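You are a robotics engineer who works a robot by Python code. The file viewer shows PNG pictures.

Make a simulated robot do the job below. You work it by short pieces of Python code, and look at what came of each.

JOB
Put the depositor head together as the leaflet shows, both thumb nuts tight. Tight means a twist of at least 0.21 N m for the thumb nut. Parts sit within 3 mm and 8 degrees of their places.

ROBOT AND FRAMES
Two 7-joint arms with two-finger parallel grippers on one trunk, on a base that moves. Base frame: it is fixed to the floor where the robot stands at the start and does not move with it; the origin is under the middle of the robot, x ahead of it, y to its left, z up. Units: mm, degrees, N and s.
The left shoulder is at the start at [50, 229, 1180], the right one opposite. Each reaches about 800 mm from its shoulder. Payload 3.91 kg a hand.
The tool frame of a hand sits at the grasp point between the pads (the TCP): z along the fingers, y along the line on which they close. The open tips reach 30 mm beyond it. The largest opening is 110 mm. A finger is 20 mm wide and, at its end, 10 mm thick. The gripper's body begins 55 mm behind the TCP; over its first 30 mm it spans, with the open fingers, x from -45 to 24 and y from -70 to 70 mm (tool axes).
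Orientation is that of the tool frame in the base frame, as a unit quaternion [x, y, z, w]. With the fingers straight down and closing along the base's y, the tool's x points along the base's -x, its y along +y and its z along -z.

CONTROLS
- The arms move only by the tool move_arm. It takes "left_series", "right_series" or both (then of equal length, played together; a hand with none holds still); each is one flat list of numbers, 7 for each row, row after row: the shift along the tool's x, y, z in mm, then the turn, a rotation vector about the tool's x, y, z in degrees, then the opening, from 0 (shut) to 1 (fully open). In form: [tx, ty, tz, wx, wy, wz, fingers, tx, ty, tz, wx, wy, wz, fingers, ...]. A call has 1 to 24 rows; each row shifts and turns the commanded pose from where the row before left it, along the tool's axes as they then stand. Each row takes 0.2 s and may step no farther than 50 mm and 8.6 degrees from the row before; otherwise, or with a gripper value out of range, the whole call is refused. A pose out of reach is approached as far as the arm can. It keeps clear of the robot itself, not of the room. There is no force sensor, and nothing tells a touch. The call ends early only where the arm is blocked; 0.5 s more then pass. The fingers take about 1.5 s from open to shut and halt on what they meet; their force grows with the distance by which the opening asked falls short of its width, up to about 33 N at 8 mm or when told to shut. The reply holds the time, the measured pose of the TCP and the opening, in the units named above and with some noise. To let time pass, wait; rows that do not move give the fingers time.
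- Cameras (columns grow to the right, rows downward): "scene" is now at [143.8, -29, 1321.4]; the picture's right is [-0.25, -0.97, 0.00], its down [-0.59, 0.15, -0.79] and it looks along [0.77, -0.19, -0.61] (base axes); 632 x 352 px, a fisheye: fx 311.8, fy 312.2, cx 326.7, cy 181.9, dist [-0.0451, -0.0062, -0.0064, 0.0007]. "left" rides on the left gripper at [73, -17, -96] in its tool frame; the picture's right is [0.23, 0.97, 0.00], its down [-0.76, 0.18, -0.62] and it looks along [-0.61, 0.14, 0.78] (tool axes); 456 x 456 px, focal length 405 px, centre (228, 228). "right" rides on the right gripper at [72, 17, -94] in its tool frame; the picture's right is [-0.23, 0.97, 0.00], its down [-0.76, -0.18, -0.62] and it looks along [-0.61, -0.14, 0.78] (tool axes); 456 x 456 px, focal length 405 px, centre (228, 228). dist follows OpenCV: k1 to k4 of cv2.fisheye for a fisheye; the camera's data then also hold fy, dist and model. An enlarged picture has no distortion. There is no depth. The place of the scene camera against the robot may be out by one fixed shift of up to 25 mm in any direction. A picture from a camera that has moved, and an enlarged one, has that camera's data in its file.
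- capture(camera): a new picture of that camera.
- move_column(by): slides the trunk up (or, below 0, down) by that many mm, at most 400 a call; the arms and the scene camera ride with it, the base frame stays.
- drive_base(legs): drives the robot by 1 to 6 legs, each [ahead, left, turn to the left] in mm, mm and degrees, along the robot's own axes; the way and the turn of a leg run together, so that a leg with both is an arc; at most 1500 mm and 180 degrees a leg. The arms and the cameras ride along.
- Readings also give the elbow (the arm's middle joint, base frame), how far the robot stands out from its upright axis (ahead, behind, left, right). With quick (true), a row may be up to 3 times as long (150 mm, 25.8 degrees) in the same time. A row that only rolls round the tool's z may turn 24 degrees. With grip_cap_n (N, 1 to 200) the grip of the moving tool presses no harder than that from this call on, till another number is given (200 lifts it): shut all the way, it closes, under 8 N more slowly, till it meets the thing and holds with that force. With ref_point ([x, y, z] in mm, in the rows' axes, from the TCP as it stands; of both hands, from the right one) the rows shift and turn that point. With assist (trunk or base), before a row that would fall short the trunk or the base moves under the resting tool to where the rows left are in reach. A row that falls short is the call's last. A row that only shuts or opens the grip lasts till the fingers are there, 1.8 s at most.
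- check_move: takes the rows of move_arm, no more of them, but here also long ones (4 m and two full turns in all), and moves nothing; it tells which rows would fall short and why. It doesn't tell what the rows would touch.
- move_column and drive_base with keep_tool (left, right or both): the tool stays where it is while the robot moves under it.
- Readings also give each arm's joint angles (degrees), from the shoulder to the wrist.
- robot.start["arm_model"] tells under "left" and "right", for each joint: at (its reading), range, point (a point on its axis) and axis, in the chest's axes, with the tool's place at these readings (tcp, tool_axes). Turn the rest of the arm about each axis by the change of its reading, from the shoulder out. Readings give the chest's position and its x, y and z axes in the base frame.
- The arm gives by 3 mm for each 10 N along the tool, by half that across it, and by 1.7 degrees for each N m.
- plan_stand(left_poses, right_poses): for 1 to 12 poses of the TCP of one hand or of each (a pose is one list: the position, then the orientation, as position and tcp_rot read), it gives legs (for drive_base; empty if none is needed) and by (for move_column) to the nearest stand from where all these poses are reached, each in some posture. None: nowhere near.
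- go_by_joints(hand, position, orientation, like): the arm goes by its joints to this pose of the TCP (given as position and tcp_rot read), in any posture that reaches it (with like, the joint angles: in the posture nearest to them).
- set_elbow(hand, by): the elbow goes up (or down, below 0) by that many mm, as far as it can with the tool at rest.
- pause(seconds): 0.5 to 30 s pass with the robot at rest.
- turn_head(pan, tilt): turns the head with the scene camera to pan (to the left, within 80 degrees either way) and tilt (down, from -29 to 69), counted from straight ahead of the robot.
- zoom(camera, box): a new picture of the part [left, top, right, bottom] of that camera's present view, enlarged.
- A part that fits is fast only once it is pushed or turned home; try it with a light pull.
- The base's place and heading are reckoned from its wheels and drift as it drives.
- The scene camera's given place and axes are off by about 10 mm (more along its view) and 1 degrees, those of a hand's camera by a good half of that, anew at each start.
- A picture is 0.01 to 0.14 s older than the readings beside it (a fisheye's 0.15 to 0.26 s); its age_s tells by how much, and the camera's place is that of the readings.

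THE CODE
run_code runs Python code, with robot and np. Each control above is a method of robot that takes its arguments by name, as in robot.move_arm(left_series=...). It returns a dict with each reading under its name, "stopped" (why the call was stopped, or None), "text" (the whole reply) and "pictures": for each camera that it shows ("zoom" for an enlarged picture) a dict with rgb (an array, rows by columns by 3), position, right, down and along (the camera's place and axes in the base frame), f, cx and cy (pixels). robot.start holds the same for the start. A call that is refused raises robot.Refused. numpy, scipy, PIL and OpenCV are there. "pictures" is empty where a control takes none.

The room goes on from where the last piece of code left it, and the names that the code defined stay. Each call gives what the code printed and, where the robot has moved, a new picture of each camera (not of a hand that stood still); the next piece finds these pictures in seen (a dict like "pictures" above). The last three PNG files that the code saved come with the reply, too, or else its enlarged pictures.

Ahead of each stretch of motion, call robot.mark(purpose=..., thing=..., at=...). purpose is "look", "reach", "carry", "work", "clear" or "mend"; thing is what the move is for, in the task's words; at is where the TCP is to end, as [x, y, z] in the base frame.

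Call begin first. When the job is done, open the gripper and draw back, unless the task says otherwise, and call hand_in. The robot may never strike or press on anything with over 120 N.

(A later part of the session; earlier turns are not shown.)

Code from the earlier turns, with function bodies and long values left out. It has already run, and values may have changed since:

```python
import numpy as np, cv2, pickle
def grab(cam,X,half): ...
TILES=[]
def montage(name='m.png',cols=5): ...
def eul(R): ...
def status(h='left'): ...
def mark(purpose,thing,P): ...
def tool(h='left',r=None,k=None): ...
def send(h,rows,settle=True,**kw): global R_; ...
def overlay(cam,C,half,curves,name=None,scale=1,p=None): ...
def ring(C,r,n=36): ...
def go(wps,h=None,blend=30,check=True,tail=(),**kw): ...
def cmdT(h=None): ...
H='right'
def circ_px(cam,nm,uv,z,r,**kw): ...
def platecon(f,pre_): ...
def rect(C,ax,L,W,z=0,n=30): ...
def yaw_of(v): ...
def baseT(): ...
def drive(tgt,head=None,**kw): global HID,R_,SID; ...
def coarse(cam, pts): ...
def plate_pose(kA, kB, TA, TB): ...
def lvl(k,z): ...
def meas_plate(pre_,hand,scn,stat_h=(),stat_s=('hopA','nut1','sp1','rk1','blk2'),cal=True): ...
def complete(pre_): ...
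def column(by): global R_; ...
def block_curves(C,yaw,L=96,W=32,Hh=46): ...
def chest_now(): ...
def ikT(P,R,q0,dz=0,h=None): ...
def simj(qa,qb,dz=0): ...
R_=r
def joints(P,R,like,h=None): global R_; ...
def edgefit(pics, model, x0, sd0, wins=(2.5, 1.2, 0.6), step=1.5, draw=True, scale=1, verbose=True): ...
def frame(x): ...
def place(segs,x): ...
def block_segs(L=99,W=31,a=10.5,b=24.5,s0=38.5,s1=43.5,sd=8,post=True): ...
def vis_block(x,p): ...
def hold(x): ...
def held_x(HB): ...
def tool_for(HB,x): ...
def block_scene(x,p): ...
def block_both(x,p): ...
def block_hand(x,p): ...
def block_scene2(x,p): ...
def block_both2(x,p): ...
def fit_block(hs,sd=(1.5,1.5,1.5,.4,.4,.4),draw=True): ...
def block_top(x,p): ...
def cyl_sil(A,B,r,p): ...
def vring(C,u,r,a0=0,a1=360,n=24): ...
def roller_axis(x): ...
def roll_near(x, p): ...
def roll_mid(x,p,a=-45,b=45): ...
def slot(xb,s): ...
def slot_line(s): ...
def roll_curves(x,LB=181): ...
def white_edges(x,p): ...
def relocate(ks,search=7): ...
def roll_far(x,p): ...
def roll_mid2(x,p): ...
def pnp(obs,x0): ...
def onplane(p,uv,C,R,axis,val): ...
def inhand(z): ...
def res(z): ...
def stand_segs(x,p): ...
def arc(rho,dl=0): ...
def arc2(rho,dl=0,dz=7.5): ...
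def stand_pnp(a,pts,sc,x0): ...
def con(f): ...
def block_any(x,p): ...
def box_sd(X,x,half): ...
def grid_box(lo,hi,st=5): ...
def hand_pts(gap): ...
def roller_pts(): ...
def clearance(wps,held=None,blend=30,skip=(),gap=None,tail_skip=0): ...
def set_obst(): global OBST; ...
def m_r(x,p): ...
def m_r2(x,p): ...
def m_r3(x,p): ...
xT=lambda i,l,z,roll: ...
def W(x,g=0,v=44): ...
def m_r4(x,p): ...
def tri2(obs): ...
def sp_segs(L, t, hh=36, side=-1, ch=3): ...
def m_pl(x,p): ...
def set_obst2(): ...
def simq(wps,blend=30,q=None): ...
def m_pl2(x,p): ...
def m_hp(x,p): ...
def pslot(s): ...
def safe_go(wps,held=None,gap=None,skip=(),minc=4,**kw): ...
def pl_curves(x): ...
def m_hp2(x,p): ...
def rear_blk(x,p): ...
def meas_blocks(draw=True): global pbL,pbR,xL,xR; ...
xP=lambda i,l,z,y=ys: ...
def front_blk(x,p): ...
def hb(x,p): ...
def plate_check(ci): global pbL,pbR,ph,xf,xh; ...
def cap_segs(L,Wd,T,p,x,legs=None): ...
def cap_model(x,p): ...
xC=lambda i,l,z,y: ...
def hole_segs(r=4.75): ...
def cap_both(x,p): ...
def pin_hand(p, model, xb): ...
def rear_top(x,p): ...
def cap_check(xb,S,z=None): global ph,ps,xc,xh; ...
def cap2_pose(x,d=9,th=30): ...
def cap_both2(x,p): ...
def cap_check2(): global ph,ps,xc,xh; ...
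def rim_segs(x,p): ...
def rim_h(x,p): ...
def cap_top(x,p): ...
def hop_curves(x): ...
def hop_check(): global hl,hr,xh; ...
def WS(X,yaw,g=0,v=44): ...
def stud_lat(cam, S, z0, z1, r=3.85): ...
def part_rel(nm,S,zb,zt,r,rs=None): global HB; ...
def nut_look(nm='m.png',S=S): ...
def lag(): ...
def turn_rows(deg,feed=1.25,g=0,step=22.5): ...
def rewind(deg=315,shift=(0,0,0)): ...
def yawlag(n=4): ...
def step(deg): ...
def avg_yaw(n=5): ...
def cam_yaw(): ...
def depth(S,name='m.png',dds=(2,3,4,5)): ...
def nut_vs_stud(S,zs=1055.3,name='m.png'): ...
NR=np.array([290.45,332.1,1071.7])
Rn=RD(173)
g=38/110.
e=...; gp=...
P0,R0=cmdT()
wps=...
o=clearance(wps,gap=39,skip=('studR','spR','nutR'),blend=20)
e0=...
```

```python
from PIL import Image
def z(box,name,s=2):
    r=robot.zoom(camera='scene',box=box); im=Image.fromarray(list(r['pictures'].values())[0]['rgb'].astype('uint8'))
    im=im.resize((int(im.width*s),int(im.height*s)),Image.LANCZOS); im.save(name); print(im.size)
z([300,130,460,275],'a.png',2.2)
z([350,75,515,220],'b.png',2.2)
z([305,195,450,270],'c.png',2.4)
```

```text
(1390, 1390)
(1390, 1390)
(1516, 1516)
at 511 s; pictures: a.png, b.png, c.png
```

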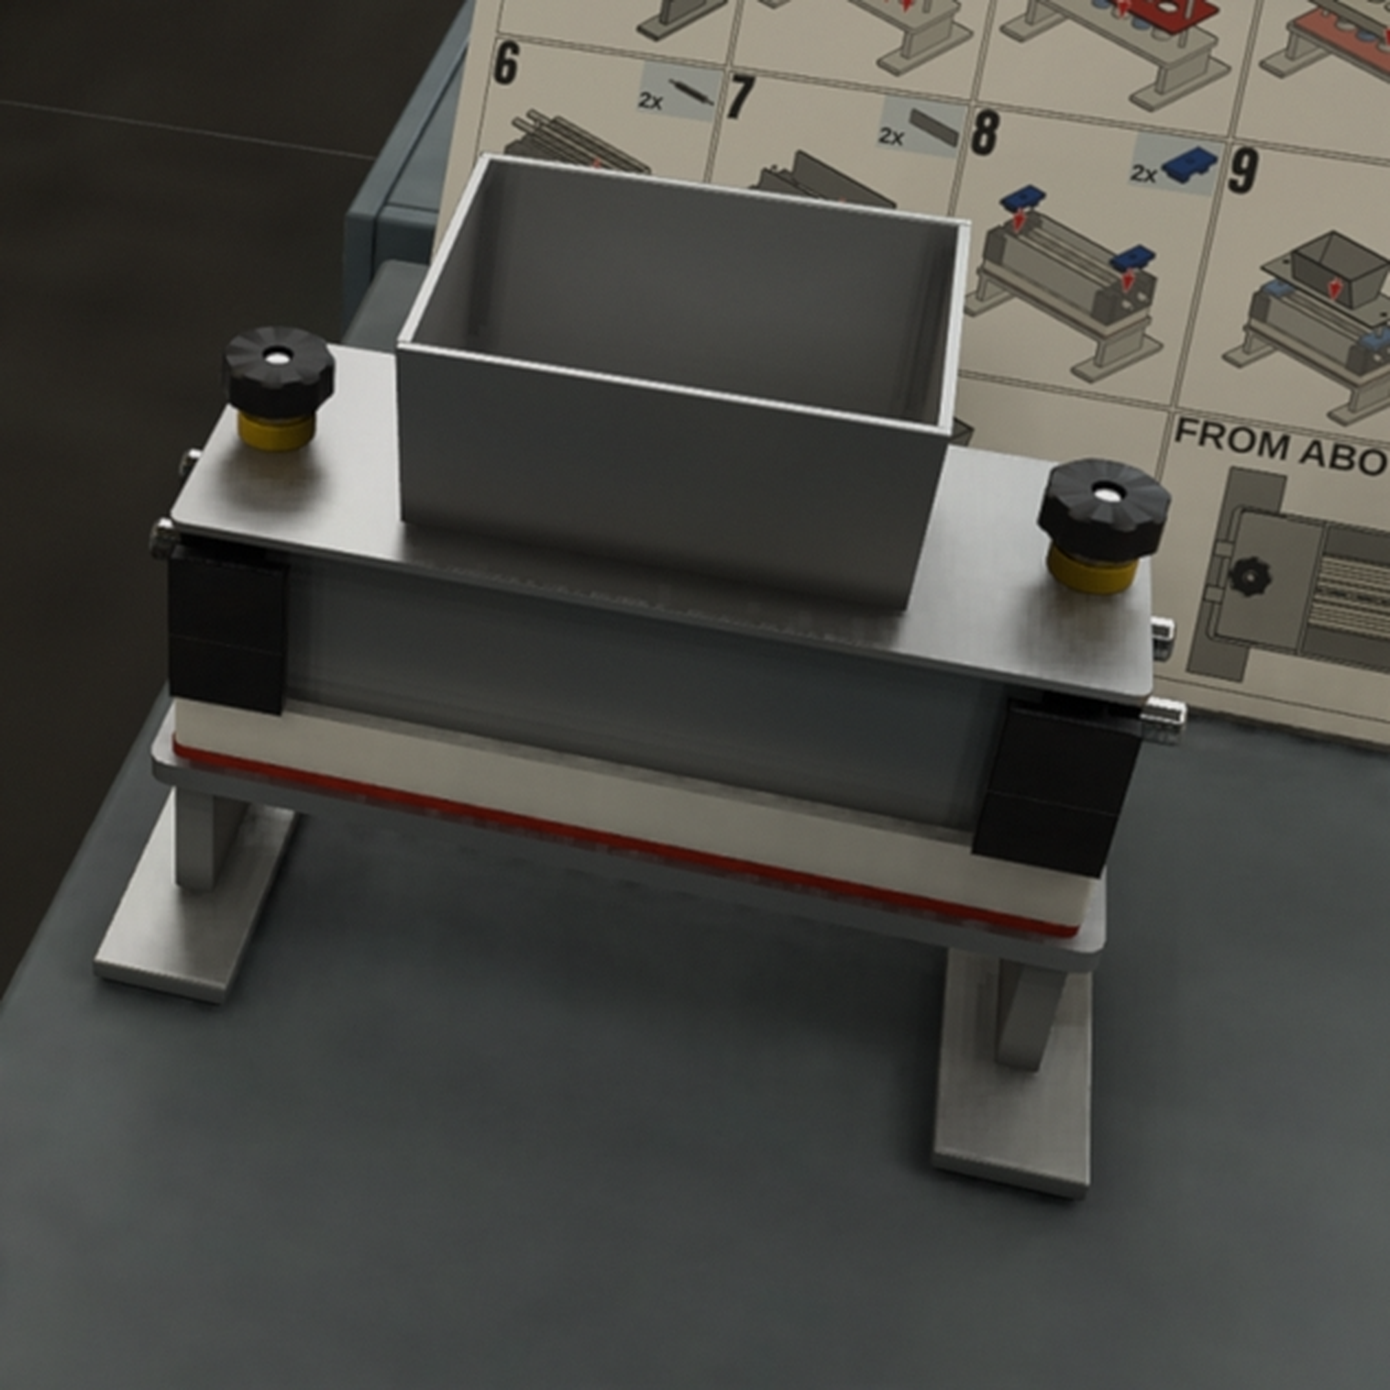

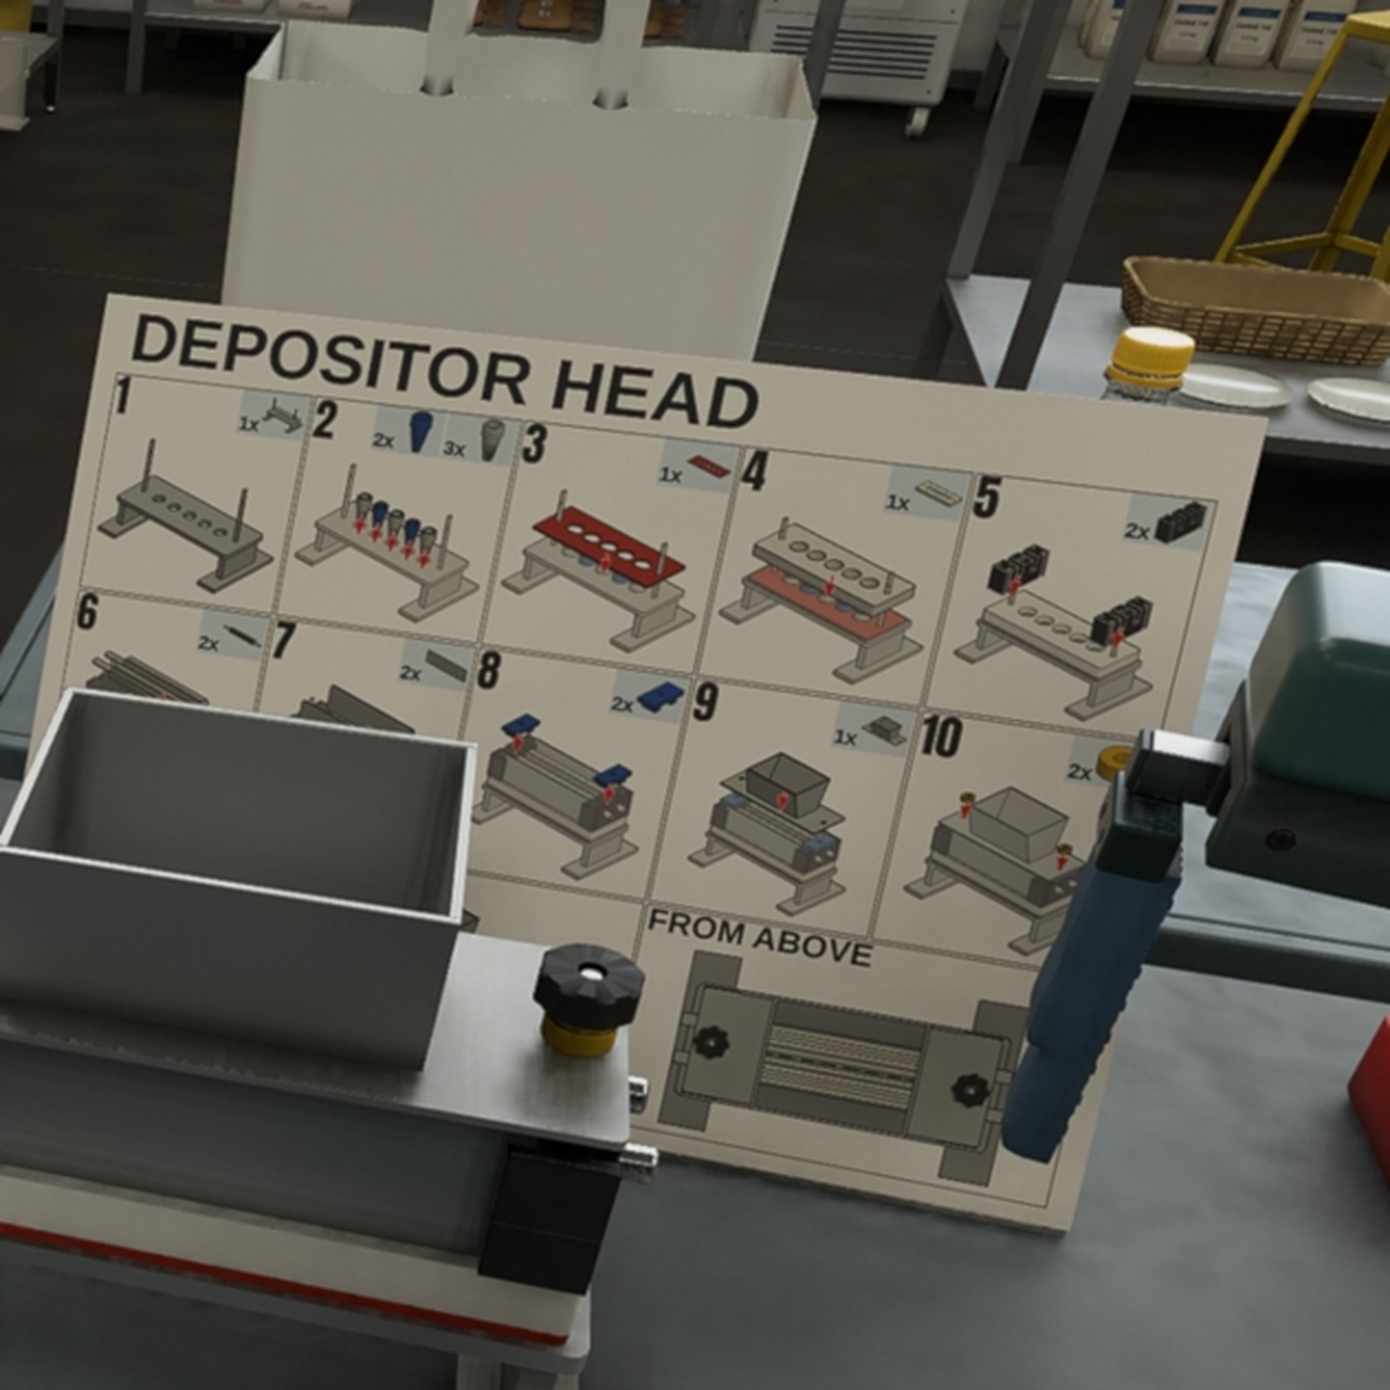

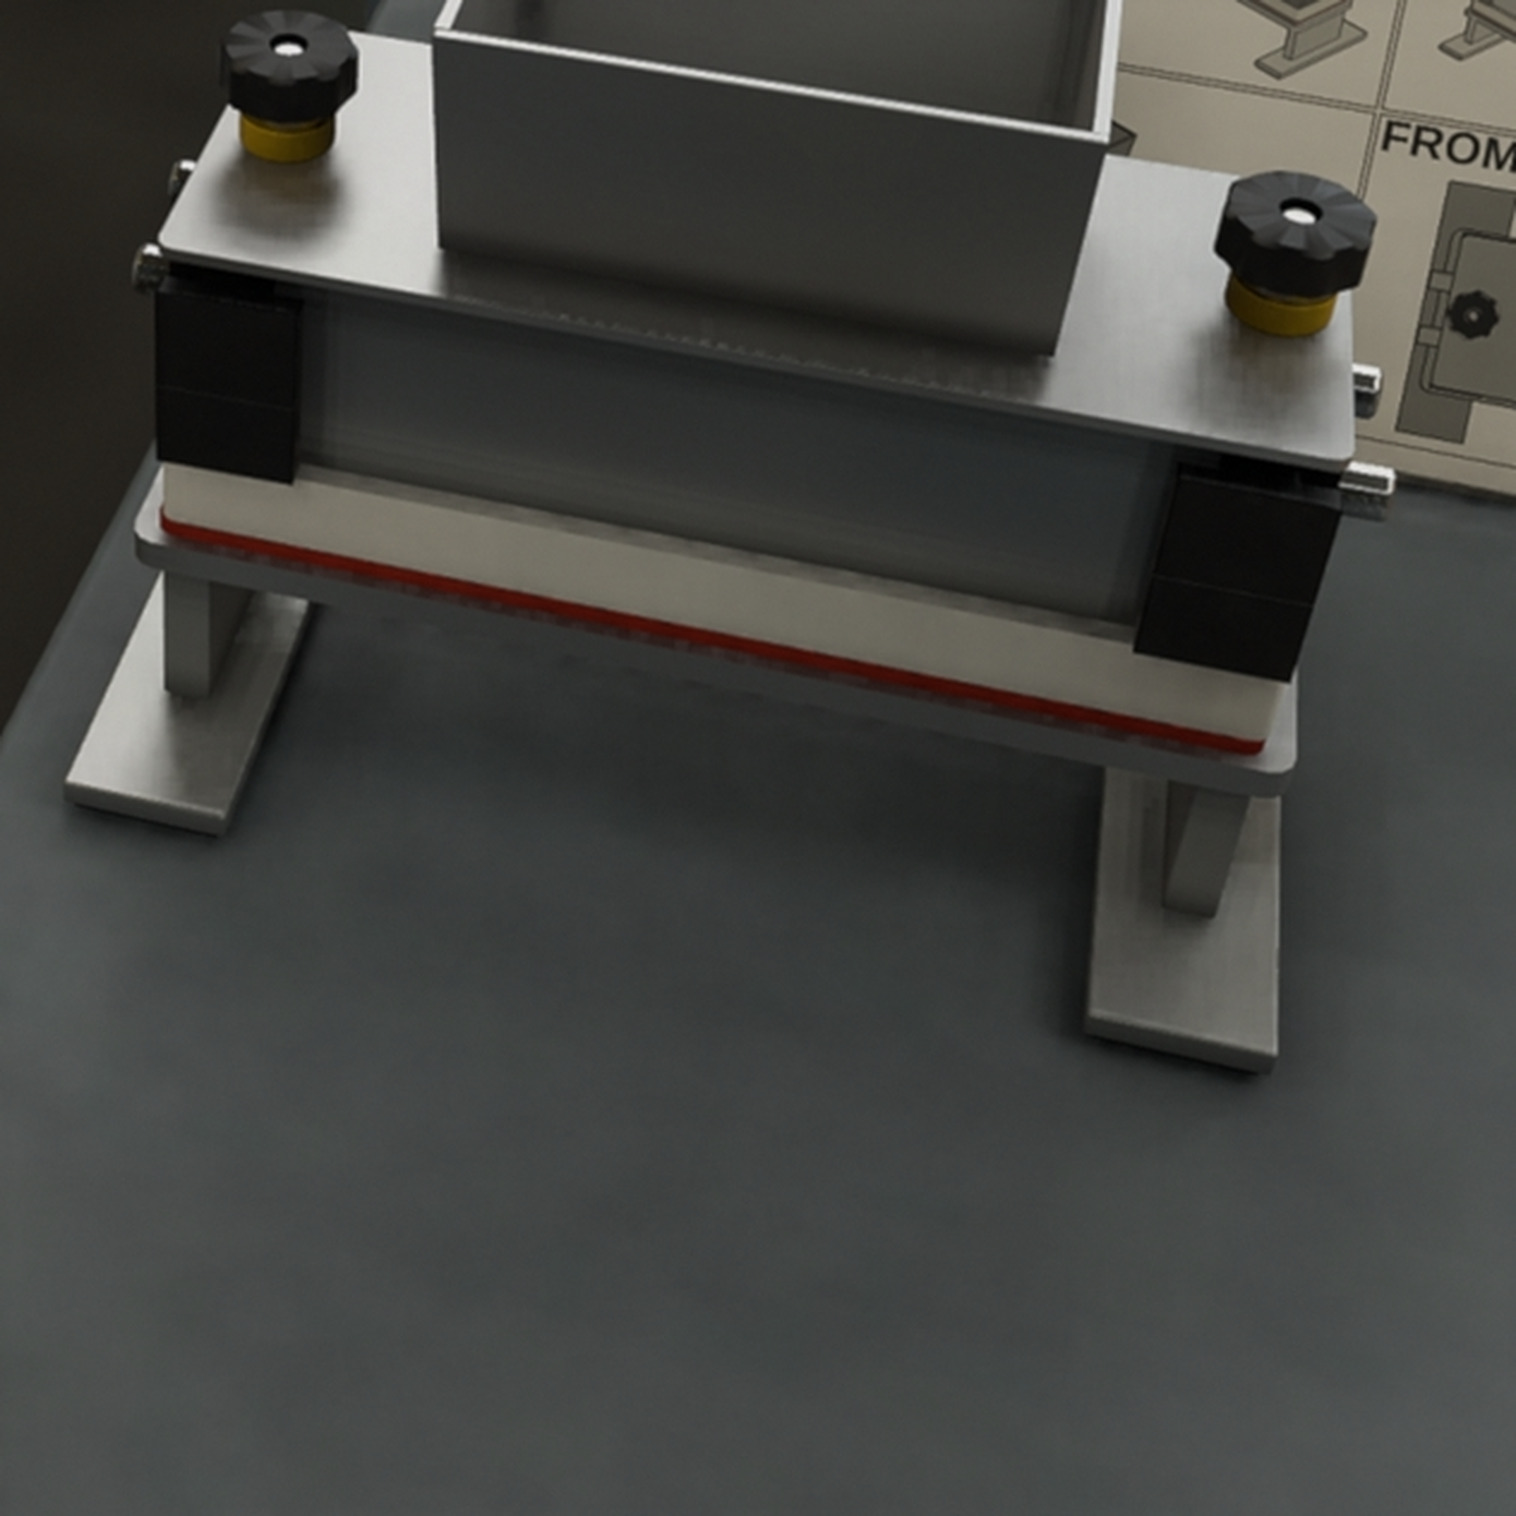

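Request:
hand_in()

```text
Handed in.
```

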